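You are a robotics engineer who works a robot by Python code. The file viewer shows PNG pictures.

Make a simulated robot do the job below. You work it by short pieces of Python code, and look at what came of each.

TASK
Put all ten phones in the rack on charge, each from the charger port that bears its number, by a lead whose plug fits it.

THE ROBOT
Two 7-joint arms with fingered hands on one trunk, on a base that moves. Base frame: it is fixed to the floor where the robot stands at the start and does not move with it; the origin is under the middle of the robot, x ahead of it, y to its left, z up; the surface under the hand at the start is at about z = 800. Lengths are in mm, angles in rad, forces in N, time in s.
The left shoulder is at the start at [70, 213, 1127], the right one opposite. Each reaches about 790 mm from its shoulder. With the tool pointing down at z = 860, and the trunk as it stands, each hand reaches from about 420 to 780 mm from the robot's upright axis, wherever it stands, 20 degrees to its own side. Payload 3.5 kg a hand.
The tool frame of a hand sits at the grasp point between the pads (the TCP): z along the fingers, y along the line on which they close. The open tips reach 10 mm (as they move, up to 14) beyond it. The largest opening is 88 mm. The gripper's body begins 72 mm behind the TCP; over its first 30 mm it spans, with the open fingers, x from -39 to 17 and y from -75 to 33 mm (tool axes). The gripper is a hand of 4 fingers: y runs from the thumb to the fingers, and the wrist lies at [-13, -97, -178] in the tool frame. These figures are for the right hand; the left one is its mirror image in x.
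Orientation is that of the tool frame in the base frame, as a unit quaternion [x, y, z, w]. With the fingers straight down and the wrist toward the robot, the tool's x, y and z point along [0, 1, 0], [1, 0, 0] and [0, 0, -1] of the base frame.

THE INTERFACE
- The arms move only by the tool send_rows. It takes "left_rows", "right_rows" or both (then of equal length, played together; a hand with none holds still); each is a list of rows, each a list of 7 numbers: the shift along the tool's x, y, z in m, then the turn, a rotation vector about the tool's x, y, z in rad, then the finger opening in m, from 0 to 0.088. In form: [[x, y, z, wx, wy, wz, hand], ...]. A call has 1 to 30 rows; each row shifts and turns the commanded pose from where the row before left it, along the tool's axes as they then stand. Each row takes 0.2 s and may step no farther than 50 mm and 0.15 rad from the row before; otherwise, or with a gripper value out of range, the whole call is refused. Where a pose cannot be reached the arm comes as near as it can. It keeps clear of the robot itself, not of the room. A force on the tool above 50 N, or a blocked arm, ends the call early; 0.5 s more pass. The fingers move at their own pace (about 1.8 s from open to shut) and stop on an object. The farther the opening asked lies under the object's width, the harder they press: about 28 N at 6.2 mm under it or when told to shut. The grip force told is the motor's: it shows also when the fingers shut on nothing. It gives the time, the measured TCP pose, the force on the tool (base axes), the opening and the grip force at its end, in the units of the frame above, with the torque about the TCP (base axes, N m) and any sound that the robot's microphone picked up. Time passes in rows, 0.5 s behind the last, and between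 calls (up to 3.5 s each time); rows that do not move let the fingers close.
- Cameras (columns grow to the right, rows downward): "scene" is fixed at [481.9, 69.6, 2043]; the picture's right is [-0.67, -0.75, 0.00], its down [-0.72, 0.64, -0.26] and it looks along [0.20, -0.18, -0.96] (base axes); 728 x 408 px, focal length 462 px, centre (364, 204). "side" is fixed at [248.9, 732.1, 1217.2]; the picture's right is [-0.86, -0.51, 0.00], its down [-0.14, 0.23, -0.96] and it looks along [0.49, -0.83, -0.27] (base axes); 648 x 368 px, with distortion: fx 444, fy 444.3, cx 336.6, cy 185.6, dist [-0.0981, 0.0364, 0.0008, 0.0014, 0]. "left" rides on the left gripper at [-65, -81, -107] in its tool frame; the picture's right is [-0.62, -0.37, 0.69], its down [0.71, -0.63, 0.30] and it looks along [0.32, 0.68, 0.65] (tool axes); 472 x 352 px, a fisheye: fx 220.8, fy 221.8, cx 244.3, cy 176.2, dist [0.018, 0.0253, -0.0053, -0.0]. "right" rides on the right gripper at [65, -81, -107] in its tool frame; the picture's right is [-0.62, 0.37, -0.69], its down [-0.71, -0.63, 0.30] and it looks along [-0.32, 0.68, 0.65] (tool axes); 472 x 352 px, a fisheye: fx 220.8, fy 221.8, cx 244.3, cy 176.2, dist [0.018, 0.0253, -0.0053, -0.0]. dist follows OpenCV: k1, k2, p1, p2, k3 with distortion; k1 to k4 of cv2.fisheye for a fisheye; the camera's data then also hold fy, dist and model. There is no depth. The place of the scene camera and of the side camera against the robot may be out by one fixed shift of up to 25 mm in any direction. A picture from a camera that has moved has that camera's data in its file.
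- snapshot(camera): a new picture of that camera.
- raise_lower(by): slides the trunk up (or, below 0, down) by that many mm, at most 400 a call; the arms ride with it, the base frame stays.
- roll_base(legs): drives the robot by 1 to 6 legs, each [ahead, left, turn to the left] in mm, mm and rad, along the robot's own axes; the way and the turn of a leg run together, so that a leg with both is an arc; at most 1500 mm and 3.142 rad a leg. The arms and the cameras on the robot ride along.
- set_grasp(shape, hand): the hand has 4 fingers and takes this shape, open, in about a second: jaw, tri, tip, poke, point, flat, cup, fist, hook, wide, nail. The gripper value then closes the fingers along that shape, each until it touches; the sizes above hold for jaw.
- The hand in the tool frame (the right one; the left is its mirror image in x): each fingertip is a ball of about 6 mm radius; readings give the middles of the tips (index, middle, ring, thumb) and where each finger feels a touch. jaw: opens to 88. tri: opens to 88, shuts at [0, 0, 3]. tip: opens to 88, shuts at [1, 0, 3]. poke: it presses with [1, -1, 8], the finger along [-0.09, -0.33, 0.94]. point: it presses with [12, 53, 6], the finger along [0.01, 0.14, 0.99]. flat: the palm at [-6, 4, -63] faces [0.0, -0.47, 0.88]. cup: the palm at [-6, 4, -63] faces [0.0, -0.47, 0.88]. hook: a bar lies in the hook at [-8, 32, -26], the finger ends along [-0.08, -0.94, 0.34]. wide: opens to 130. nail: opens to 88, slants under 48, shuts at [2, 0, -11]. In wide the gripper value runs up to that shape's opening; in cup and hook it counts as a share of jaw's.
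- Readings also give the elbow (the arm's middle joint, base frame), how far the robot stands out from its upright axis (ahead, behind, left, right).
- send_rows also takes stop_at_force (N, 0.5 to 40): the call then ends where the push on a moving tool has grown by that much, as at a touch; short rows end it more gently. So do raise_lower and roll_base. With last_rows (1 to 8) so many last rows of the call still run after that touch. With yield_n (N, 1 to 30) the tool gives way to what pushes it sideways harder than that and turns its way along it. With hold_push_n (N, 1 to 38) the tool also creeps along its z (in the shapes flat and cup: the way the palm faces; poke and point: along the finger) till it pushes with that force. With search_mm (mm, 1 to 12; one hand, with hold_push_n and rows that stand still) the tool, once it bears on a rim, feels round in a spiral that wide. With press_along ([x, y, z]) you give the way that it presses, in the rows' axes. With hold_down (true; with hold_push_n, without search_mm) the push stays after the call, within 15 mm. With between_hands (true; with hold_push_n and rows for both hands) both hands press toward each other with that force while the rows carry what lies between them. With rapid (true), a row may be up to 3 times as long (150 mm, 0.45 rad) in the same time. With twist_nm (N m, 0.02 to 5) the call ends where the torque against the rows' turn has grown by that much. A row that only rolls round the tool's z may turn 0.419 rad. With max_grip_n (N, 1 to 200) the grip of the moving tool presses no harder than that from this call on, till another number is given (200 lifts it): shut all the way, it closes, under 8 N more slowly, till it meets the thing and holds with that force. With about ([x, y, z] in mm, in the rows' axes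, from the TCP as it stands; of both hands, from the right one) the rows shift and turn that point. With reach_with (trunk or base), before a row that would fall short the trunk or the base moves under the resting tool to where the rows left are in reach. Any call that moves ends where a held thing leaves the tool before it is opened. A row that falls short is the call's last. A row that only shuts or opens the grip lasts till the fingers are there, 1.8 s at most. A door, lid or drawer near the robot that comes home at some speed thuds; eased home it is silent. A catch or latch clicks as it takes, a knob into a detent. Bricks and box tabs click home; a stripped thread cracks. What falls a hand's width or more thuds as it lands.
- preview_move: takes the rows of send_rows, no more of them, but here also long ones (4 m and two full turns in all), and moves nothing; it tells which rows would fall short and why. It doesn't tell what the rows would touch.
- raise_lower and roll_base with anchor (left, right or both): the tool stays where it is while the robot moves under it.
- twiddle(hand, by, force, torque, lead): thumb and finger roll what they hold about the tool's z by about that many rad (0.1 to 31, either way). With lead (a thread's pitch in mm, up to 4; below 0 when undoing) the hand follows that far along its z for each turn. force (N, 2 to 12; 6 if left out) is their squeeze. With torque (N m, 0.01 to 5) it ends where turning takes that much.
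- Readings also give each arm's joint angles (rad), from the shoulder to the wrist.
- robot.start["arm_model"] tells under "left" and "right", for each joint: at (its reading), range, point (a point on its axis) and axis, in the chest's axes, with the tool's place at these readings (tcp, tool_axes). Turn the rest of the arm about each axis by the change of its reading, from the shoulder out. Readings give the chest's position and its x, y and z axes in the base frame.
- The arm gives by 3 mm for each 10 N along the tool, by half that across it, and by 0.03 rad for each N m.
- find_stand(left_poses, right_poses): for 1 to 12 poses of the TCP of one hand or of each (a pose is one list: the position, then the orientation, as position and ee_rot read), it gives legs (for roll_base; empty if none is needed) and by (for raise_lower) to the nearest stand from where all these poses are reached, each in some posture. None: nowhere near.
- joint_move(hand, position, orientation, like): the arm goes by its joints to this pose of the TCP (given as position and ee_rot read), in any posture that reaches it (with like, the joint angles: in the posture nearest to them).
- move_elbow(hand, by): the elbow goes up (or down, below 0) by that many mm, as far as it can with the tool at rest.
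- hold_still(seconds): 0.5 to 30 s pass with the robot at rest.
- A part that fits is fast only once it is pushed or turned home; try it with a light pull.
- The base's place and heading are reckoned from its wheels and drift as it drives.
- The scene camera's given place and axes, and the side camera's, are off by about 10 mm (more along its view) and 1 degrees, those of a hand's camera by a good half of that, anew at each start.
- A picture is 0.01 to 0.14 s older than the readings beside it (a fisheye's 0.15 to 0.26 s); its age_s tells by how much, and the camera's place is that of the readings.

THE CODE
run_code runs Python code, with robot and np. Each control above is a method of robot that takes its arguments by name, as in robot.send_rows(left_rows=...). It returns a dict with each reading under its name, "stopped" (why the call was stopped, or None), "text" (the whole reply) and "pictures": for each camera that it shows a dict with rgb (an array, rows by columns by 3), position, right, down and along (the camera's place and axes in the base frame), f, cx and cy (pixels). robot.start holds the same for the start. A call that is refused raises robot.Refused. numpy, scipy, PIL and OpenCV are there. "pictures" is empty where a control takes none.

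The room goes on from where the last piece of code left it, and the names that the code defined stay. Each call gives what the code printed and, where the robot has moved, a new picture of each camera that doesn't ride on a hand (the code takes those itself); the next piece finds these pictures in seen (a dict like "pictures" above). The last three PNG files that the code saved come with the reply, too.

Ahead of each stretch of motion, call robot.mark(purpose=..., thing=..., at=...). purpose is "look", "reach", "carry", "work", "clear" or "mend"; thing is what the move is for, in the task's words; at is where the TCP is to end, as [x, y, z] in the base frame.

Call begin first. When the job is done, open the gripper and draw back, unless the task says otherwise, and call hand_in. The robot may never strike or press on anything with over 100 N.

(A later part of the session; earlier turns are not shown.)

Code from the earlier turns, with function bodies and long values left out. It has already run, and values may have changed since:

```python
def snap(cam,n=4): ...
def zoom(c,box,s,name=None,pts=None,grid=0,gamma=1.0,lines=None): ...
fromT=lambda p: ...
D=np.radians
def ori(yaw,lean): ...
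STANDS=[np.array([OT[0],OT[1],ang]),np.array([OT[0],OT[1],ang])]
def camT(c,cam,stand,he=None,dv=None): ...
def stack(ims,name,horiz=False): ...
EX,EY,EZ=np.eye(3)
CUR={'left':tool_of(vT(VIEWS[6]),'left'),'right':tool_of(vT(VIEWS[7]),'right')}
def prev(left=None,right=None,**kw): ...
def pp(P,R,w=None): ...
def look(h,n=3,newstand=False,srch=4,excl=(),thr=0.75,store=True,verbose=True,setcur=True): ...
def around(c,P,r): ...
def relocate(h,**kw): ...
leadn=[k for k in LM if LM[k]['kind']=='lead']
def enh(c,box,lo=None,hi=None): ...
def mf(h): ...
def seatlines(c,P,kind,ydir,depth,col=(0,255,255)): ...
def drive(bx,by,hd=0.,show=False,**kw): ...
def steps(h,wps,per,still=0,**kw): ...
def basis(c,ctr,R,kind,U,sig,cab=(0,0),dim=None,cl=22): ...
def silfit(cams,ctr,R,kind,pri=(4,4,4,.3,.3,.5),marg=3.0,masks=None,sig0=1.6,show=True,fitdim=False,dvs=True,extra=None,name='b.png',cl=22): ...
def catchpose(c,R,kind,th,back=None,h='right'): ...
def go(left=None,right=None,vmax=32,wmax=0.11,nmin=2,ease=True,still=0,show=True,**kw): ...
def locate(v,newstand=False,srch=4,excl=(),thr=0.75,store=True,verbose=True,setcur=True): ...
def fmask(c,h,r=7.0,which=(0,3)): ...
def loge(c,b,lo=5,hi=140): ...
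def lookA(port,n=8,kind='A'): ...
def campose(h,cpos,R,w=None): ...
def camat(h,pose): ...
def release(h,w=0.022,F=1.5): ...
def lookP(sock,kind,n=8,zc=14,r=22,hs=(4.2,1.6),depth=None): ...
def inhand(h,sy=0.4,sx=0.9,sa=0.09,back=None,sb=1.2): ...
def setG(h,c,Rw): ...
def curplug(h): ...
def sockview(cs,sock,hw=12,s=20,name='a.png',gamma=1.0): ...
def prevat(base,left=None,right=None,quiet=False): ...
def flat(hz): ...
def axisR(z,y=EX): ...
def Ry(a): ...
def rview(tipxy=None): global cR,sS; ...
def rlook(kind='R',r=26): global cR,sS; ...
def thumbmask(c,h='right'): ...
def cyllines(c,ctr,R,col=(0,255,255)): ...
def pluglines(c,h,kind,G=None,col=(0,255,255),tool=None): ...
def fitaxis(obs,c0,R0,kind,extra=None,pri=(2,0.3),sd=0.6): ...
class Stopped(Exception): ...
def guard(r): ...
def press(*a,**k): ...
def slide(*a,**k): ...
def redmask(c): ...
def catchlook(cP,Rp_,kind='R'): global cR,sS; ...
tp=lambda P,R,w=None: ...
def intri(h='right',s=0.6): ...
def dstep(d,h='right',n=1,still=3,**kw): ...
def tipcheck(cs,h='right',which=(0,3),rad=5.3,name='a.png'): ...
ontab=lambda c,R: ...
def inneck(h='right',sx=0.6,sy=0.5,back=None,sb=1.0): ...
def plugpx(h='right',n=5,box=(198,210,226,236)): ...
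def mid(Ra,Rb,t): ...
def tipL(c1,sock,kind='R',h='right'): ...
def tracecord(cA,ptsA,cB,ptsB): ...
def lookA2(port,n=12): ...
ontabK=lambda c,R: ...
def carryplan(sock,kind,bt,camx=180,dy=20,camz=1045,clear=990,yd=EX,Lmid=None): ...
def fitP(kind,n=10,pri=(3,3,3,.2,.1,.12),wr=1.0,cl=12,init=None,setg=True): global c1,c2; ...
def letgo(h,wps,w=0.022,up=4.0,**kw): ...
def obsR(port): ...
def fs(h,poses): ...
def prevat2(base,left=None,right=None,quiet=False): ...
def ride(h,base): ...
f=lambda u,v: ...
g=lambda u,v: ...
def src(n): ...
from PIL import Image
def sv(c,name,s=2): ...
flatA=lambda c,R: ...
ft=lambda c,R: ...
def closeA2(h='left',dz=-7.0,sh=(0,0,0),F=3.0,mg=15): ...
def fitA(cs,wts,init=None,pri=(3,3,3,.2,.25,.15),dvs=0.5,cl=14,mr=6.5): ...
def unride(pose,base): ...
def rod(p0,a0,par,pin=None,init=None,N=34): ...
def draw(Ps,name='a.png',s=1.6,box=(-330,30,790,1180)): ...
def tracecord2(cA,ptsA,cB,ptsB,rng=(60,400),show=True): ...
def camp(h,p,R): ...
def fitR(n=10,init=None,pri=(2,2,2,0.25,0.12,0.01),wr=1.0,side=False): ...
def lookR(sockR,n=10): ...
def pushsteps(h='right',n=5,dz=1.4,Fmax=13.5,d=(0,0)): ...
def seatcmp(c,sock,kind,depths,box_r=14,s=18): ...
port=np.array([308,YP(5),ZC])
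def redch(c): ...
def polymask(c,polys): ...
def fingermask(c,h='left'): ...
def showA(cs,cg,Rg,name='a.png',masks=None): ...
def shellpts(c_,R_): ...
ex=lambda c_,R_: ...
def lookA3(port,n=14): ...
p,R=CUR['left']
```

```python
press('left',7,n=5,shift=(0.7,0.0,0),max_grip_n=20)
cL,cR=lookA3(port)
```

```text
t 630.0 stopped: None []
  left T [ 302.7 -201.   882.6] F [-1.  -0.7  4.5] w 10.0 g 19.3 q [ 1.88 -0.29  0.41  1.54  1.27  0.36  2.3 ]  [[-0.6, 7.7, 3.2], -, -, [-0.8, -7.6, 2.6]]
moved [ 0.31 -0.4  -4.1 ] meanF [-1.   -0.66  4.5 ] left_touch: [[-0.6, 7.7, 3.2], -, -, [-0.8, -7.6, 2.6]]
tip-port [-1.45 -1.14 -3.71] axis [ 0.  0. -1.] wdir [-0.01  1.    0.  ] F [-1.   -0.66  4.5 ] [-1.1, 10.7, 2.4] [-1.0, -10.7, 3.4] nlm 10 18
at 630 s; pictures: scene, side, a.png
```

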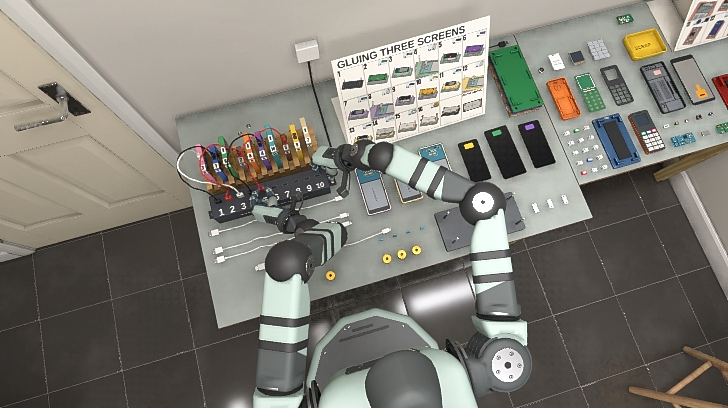

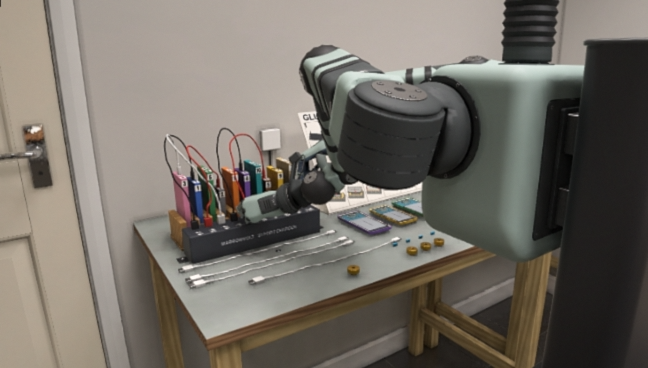

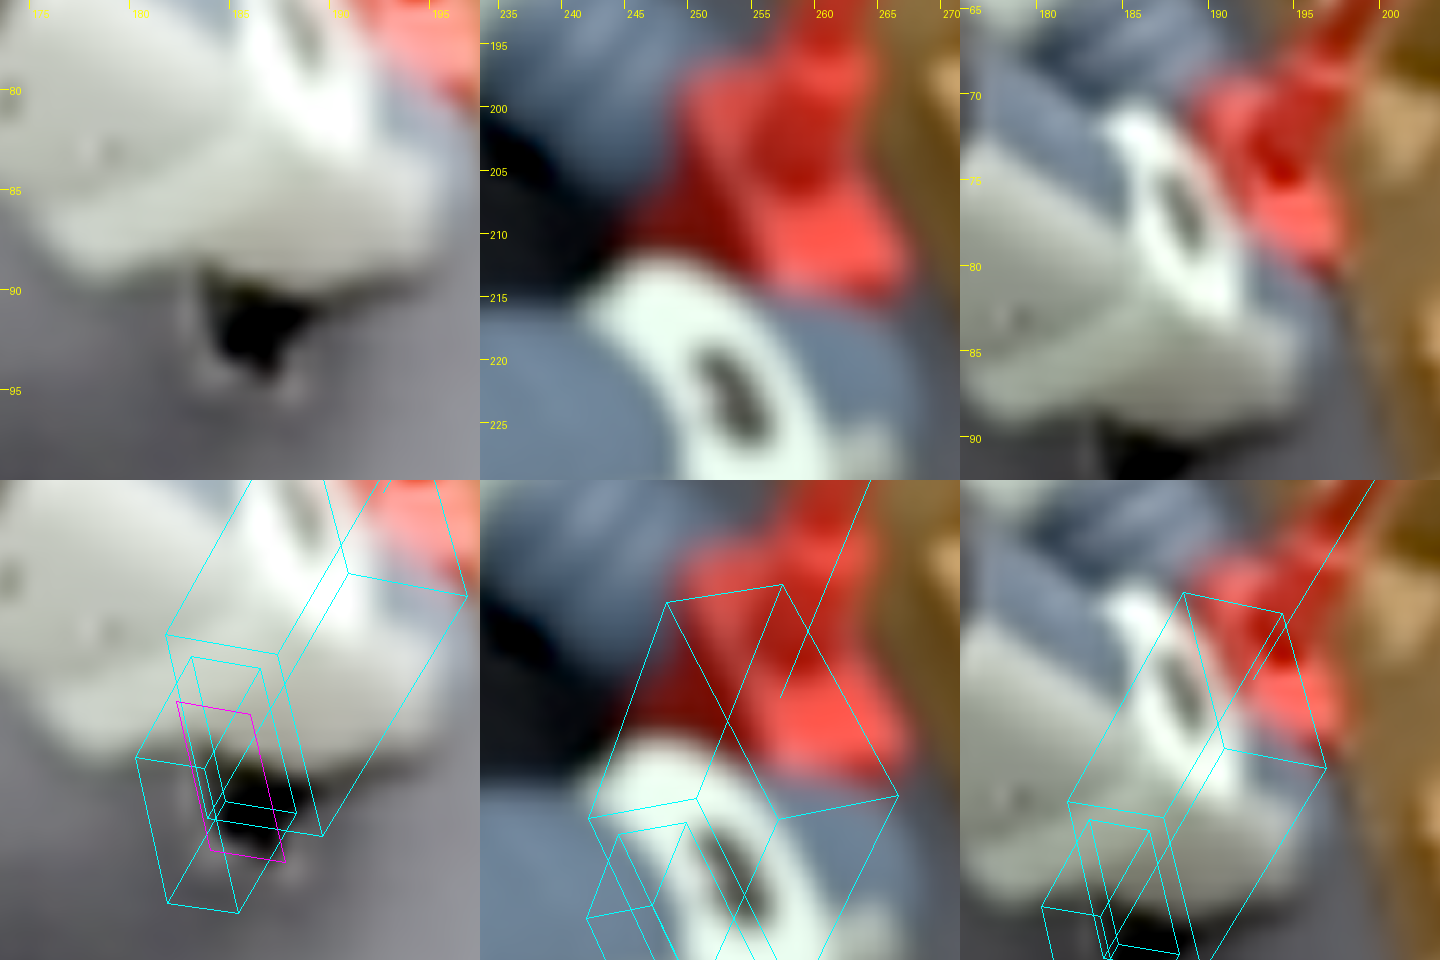

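```python
slide('left',10,[1.6,0.6,0],n=3,still=4,max_grip_n=28)
cL,cR=lookA3(port)
```

```text
t 631.6 stopped: None []
  left T [ 304.4 -201.7  881.5] F [-1.7 -1.5  8.9] w 9.7 g 27.9 q [ 1.87 -0.29  0.4   1.52  1.27  0.36  2.29]  [[-0.9, 7.7, 2.6], -, -, [-0.7, -8.3, 2.3]]
moved [ 1.7  -0.71 -1.1 ] meanF [-1.75 -1.52  8.87]
tip-port [ 0.53 -0.43 -5.45] axis [ 0.01  0.   -1.  ] wdir [-0.01  1.    0.  ] F [-1.75 -1.52  8.87] [-1.1, 10.7, 2.4] [-1.2, -11.1, 2.1] nlm 10 18
at 632 s; pictures: scene, side, a.png
```

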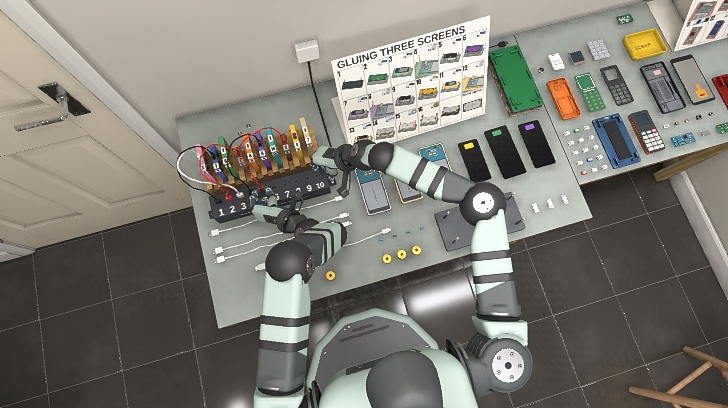

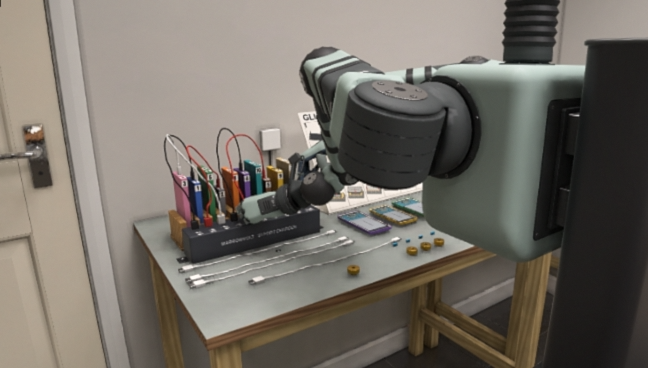

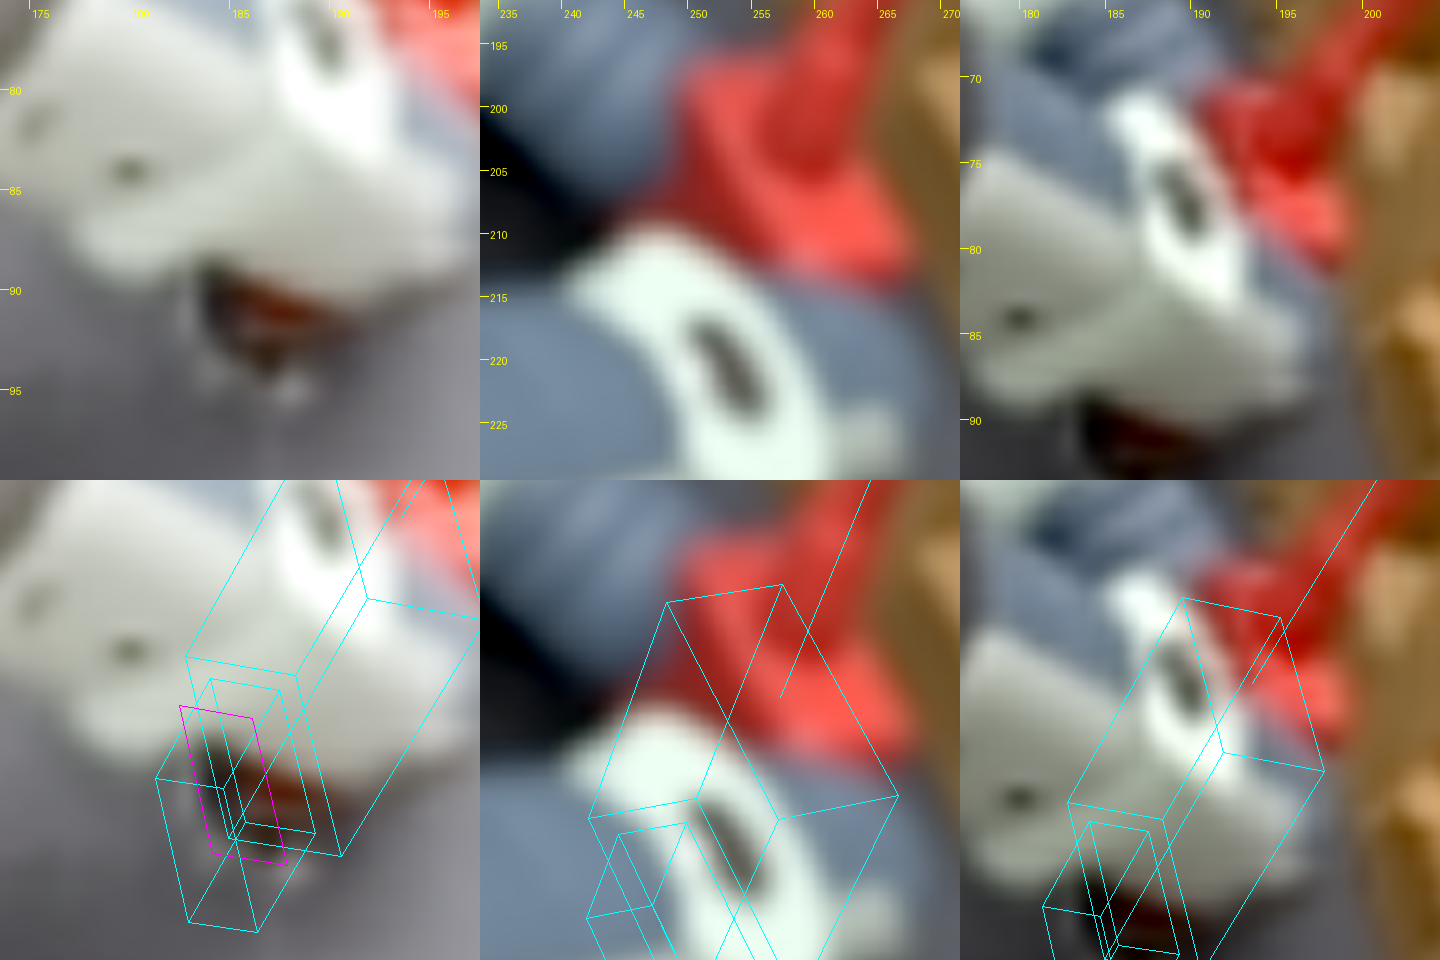

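```python
press('left',16,n=9,shift=(-0.5,-0.5,0),max_grip_n=28)
cL,cR=lookA3(port)
```

```text
t 633.6 stopped: None ['heard: snap']
  left T [ 303.2 -202.7  873.9] F [-2.7 -1.9 12.5] w 10.2 g 28.3 q [ 1.84 -0.29  0.39  1.51  1.27  0.37  2.3 ]  [[-0.8, 7.5, 3.8], -, [26.4, 14.3, -23.1], [0.0, -8.2, 1.5]]
moved [-1.16 -1.03 -7.6 ] meanF [-2.65 -1.87 12.52] left_touch: [[-0.8, 7.5, 3.8], -, [26.4, 14.3, -23.1], [0.0, -8.2, 1.5]]
tip-port [ -0.61  -0.71 -11.47] axis [ 0.01  0.01 -1.  ] wdir [-0.01  1.    0.01] F [-2.65 -1.87 12.52] [-1.4, 10.5, 3.2] [-1.2, -11.1, 2.1] nlm 9 17
at 634 s; pictures: scene, side, a.png
```

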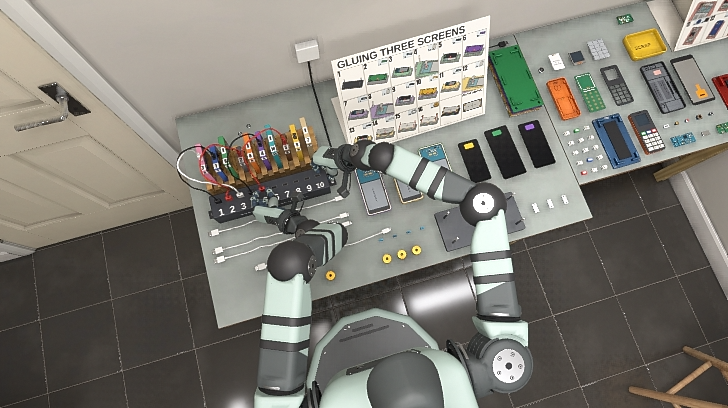

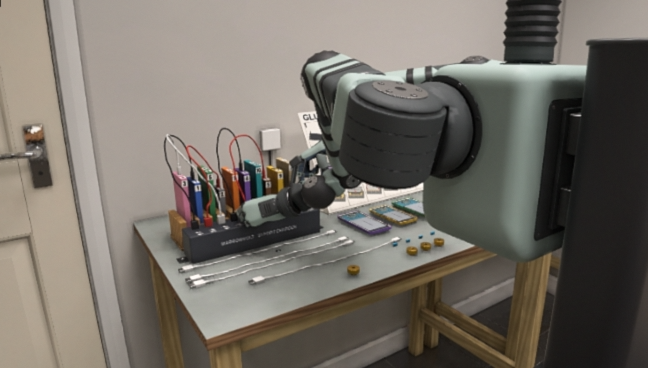

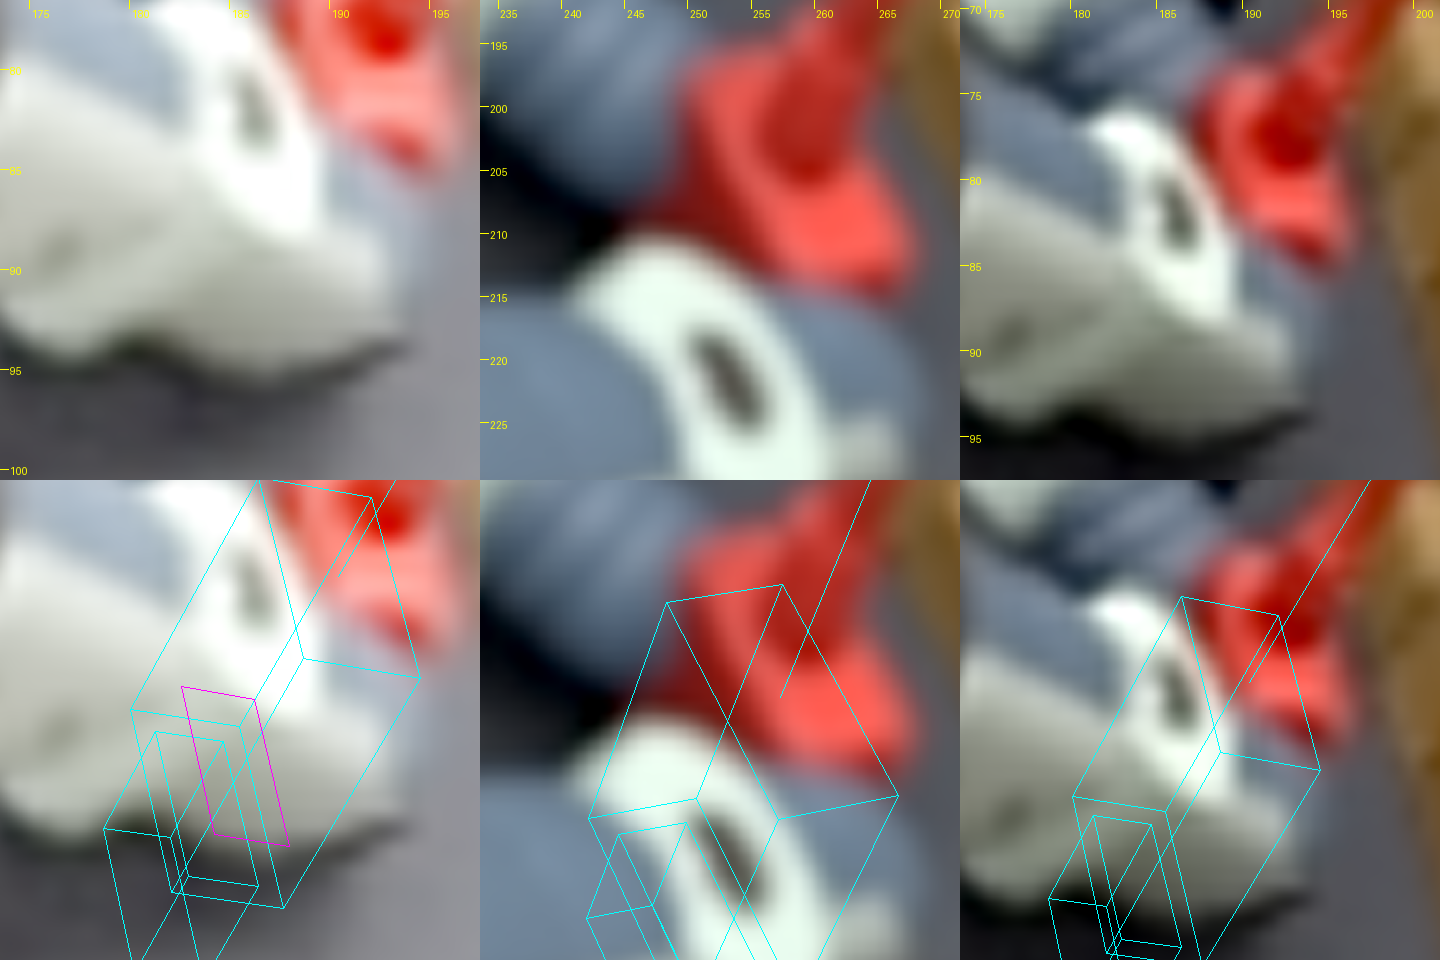

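```python
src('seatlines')
ims=[]
for c in (cR,cL):
    b=around(c,port+[0,0,17],13);e=enh(c,b);s=440/(b[2]-b[0])
    ims.append(stack([zoom(e,b,s,grid=5,gamma=0.7)]+[zoom(e,b,s,gamma=0.7,lines=seatlines(c,port,'A',EY,d)) for d in (6.5,8.5)],None,True))
stack(ims,'a.png')
```

```text
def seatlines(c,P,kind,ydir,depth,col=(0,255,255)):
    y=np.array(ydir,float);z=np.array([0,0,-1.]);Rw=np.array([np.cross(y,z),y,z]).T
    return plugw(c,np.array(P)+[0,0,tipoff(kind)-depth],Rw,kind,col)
at 634 s; pictures: a.png
```

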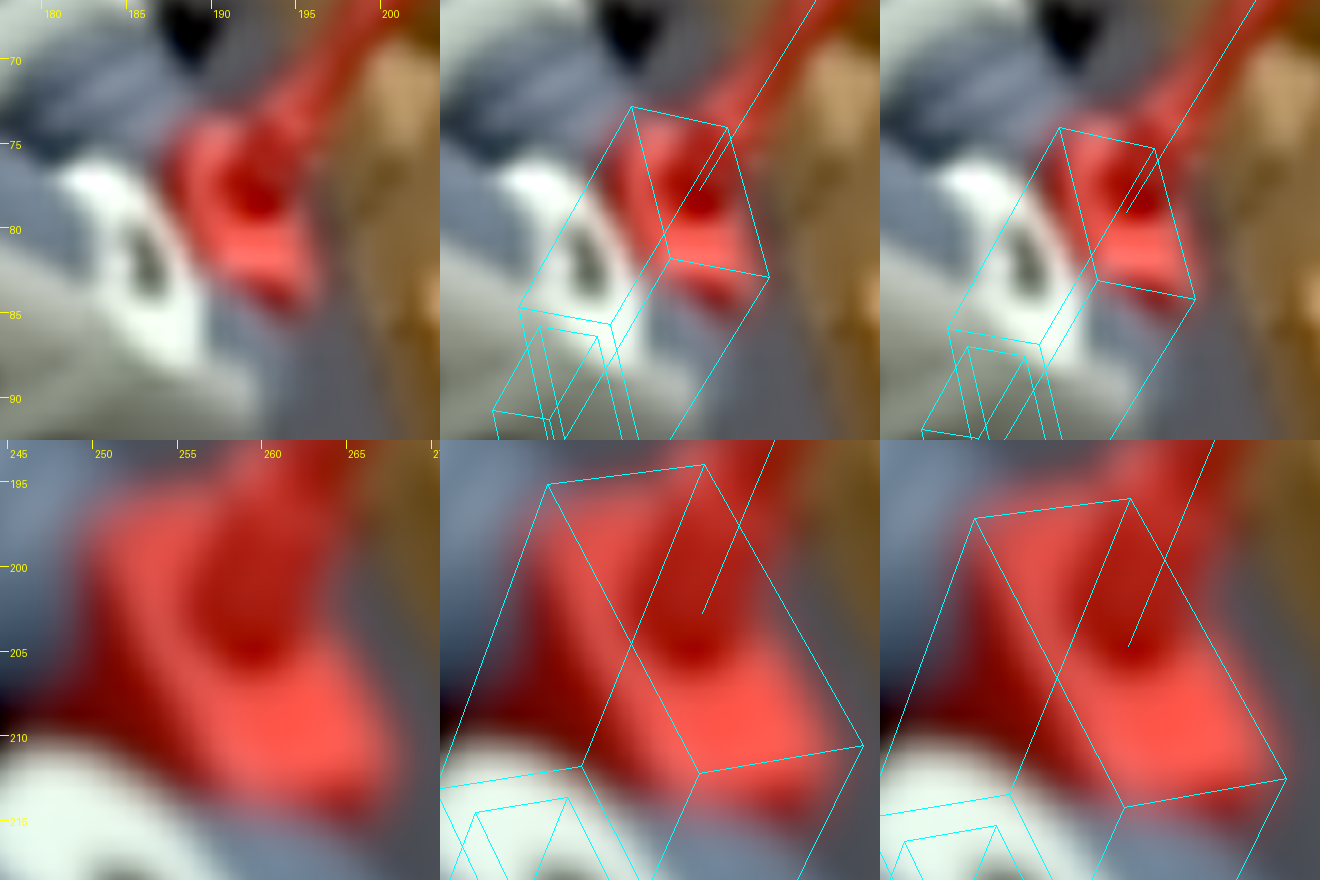

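```python
bt=(-287,-170,0.)
p,R=CUR['left']
Lend=unride(pp([160,-62,905],ori(0,D(28)),0.018),bt);Rend=unride(tp([150,-350,935],ori(D(5),D(8)),0.022),bt)
WL=[(p-14*R[:,2]+[0,0,2],R,0.019),(p-55*R[:,2]+[0,0,6],R,0.019),(np.array([195,-228,925.]),mid(R,Lend[1],0.45),0.019),Lend]
pr,Rr=CUR['right']
WR=[(pr+[-3,-6,3],Rr,0.024),(pr+[-25,-40,18],mid(Rr,Rend[1],0.15),0.024),(0.4*pr+0.6*Rend[0]+[0,0,15],mid(Rr,Rend[1],0.6),0.023),Rend]
print(Lend[0],Rend[0])
r=prev(left=WL,right=WR,vmax=30,wmax=0.13)
print(prevat(bt[:2],left=[pp([169.5,-45.6,806],ori(0,D(36))),pp([169.5,-130,1096],ori(0,D(8)))],right=[tp([169.5,-270,820],ori(0,D(-5))),tp([169.5,-270,820],ori(0,D(15)))]))
```

```text
[ 140.76 -262.76  908.36] [ 130.09 -549.75  937.51]
20 ['every row is in reach']
(-287, -170) 29 ['every row is in reach']
True
at 634 s; pictures: scene, side
```

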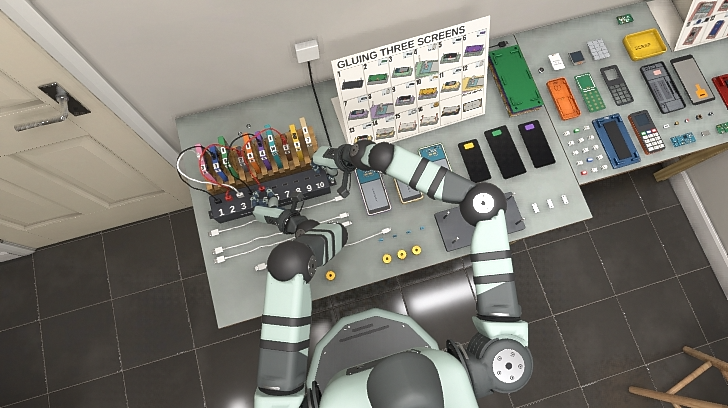

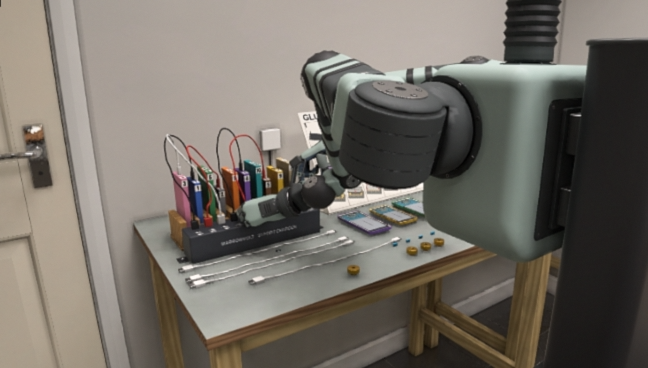

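```python
robot.mark(purpose='clear',thing='red lead, large plug',at=fromT(Lend[0]).tolist())
letgo('left',WL,w=0.019,up=5.0,right=WR,vmax=30,wmax=0.13)
cL0=look('left',8,excl=leadn,store=False,verbose=False);cR0=look('right',8,excl=leadn,store=False,verbose=False);sS0=camT(snap('side',8),'side',STANDS[0])
robot.mark(purpose='reach',thing='white lead for phone 6, large plug',at=fromT([169.5,-45.6,806]).tolist())
drive(*bt)
cL=relocate('left',excl=leadn);cR=look('right',8,excl=leadn,store=False)
Image.fromarray(np.vstack([np.hstack([np.clip(c['rgb'],0,255) for c in row]) for row in ((cL0,cR0),(cL,cR))]).astype(np.uint8)).resize((1888,1408),Image.LANCZOS).save('c.png')
```

```text
t 635.1 stopped: None []
  left T [ 302.9 -201.   872.6] F [-4.1 -1.   4.1] w 23.1 g 0.1 q [ 1.85 -0.29  0.39  1.51  1.27  0.36  2.29]  [[-4.3, 21.4, -0.5], -, [24.7, 14.2, -25.8], -]
t 640.2 stopped: None []
  left T [ 143.5 -262.2  907.5] F [ 0.5 -0.8 -0.1] w 16.8 g 0.1 q [ 2.33 -0.22  0.75  2.08  1.1   0.09  0.33] 
  right T [ 132.3 -552.2  939.9] F [-0.4 -0.3 -1.1] w 20.1 g 0.0 q [ 1.99  1.02  1.29  2.35  1.14  0.36 -0.33] 
drive: stopped None baseT [-288.71 -176.7    -0.  ] []
left n 8 inl 8 med 0.13 dv [-1.53  6.12  0.96] [-0.3   0.39  9.11] sd [0.54 0.99 0.44]
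baseT [-290.2  -173.94    0.01]
  pinch at [160.92 -59.61 903.19] was [163.5  -68.03 903.41] dR [-0.38 -0.34  7.93]
right n 25 inl 24 med 0.15 dv [ 0.97  2.49 -0.93] [-0.91 -0.48 -4.6 ] sd [0.33 0.4  0.35]
  pinch at [ 152.62 -349.89  934.76] was [ 151.74 -350.02  934.48] dR [ 0.58 -1.16 -1.76]
at 642 s; pictures: scene, side, c.png
```

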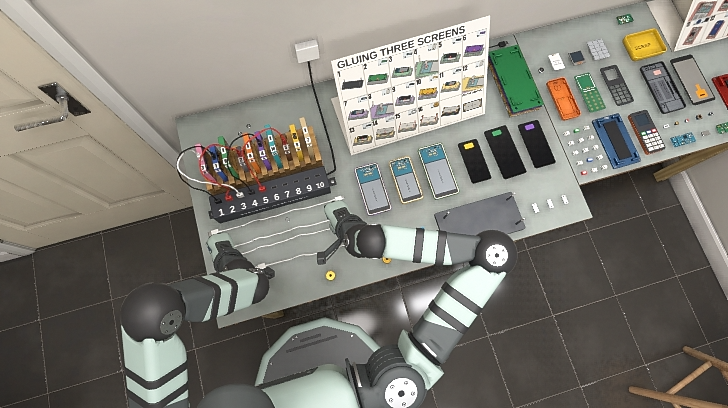

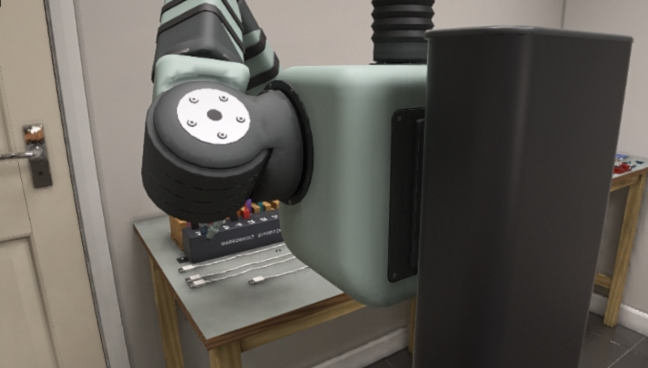

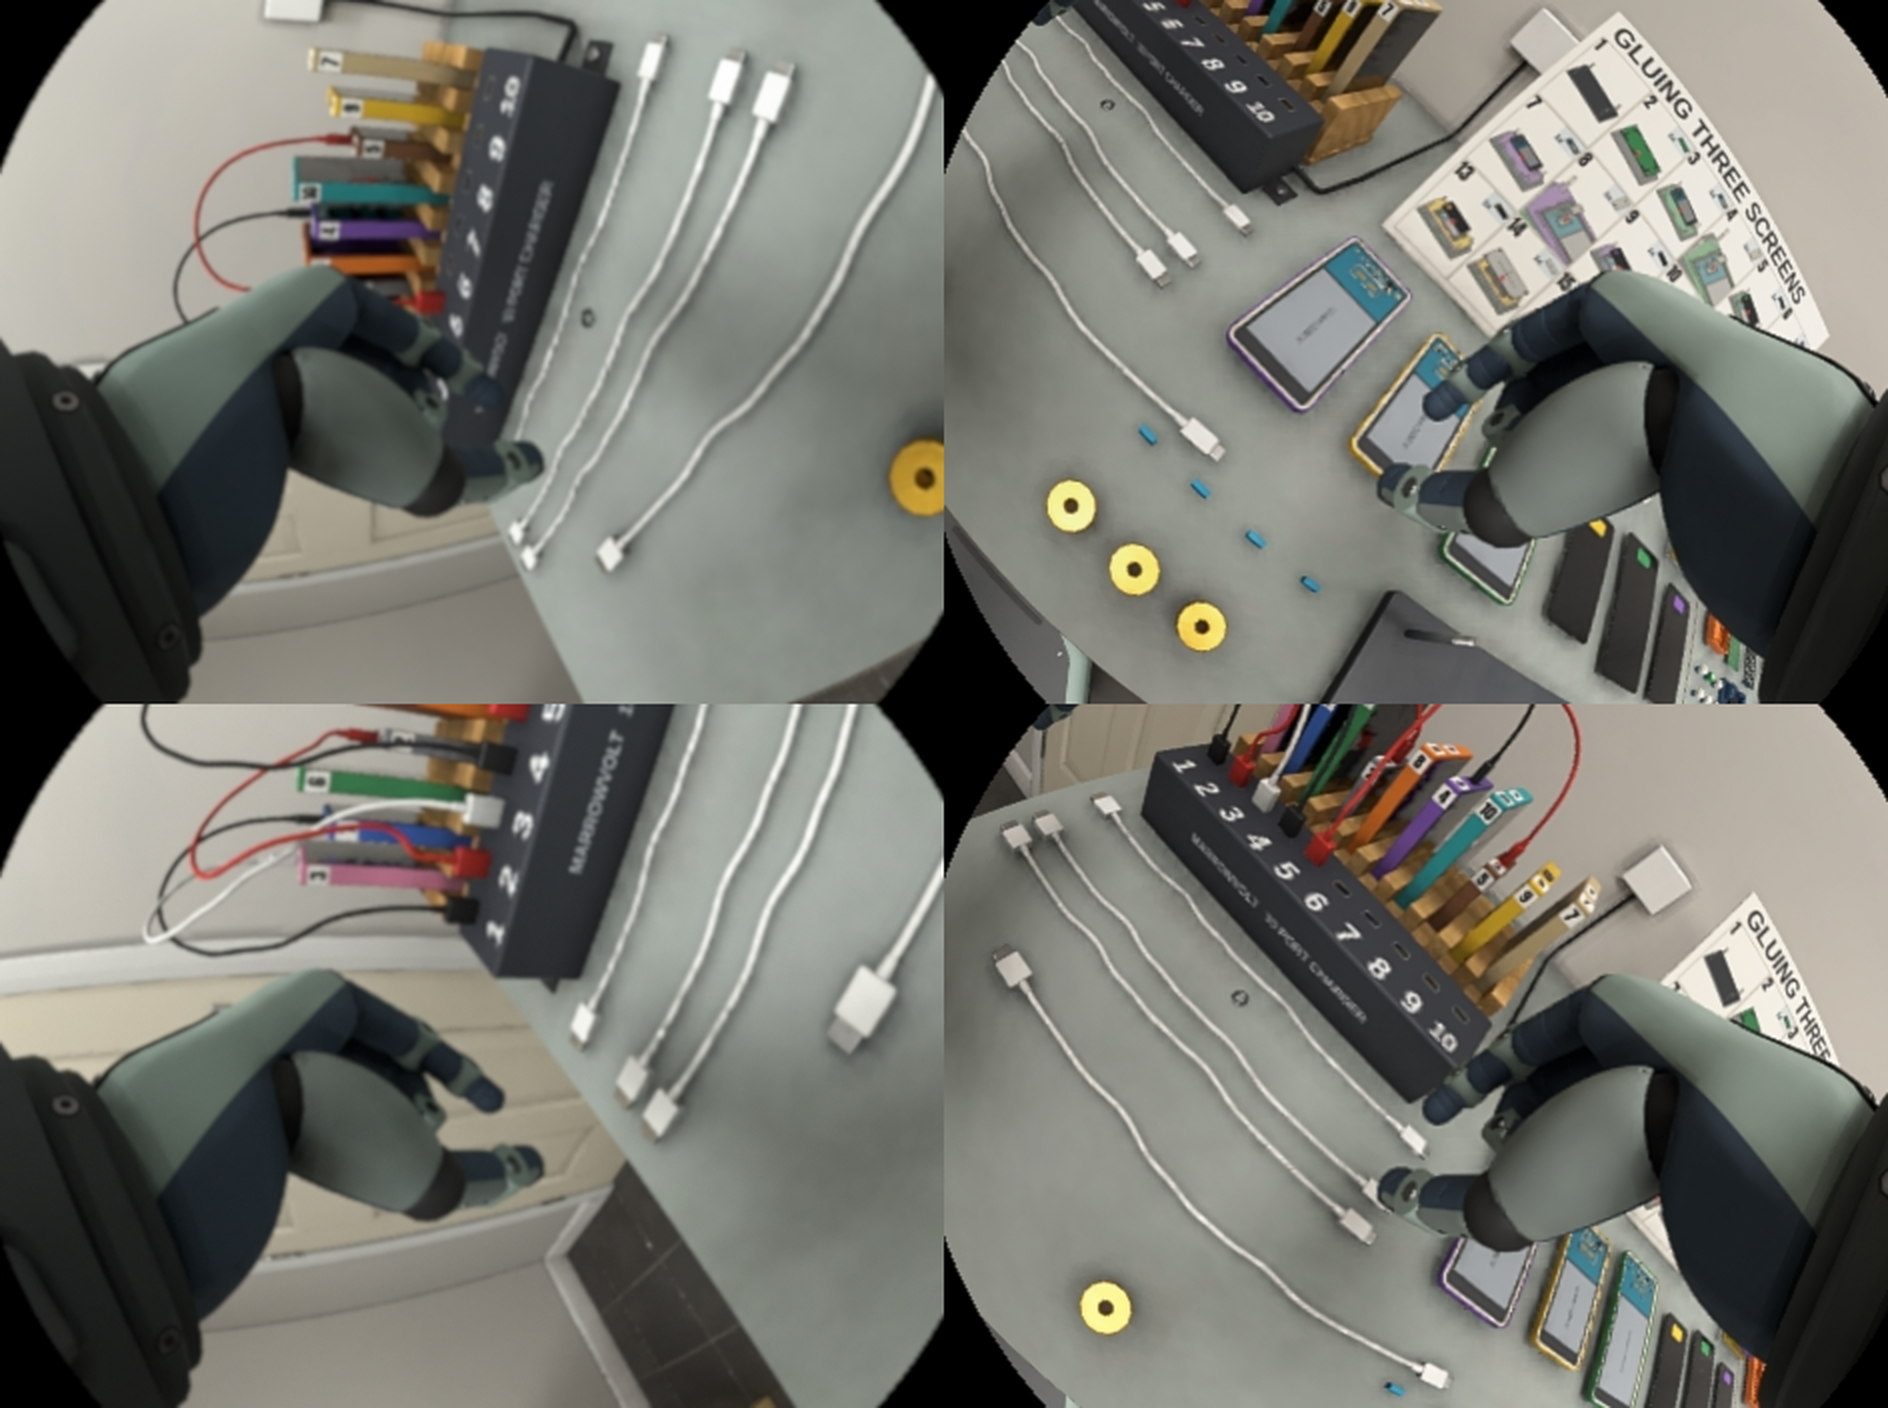

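```python
cL=look('left',12,excl=leadn,store=False,verbose=False);sc=camT(snap('scene',12),'scene',STANDS[0])
zoom(cL,(55,0,265,140),7,'a.png',grid=10)
stack([zoom(sS0,(150,110,310,235),6,grid=10),zoom(sc,(170,105,315,210),6.6,grid=10)],'b.png',True)
zoom(cL0,(70,10,260,175),6,'c.png',grid=10)
```

```text
at 642 s; pictures: a.png, b.png, c.png
```

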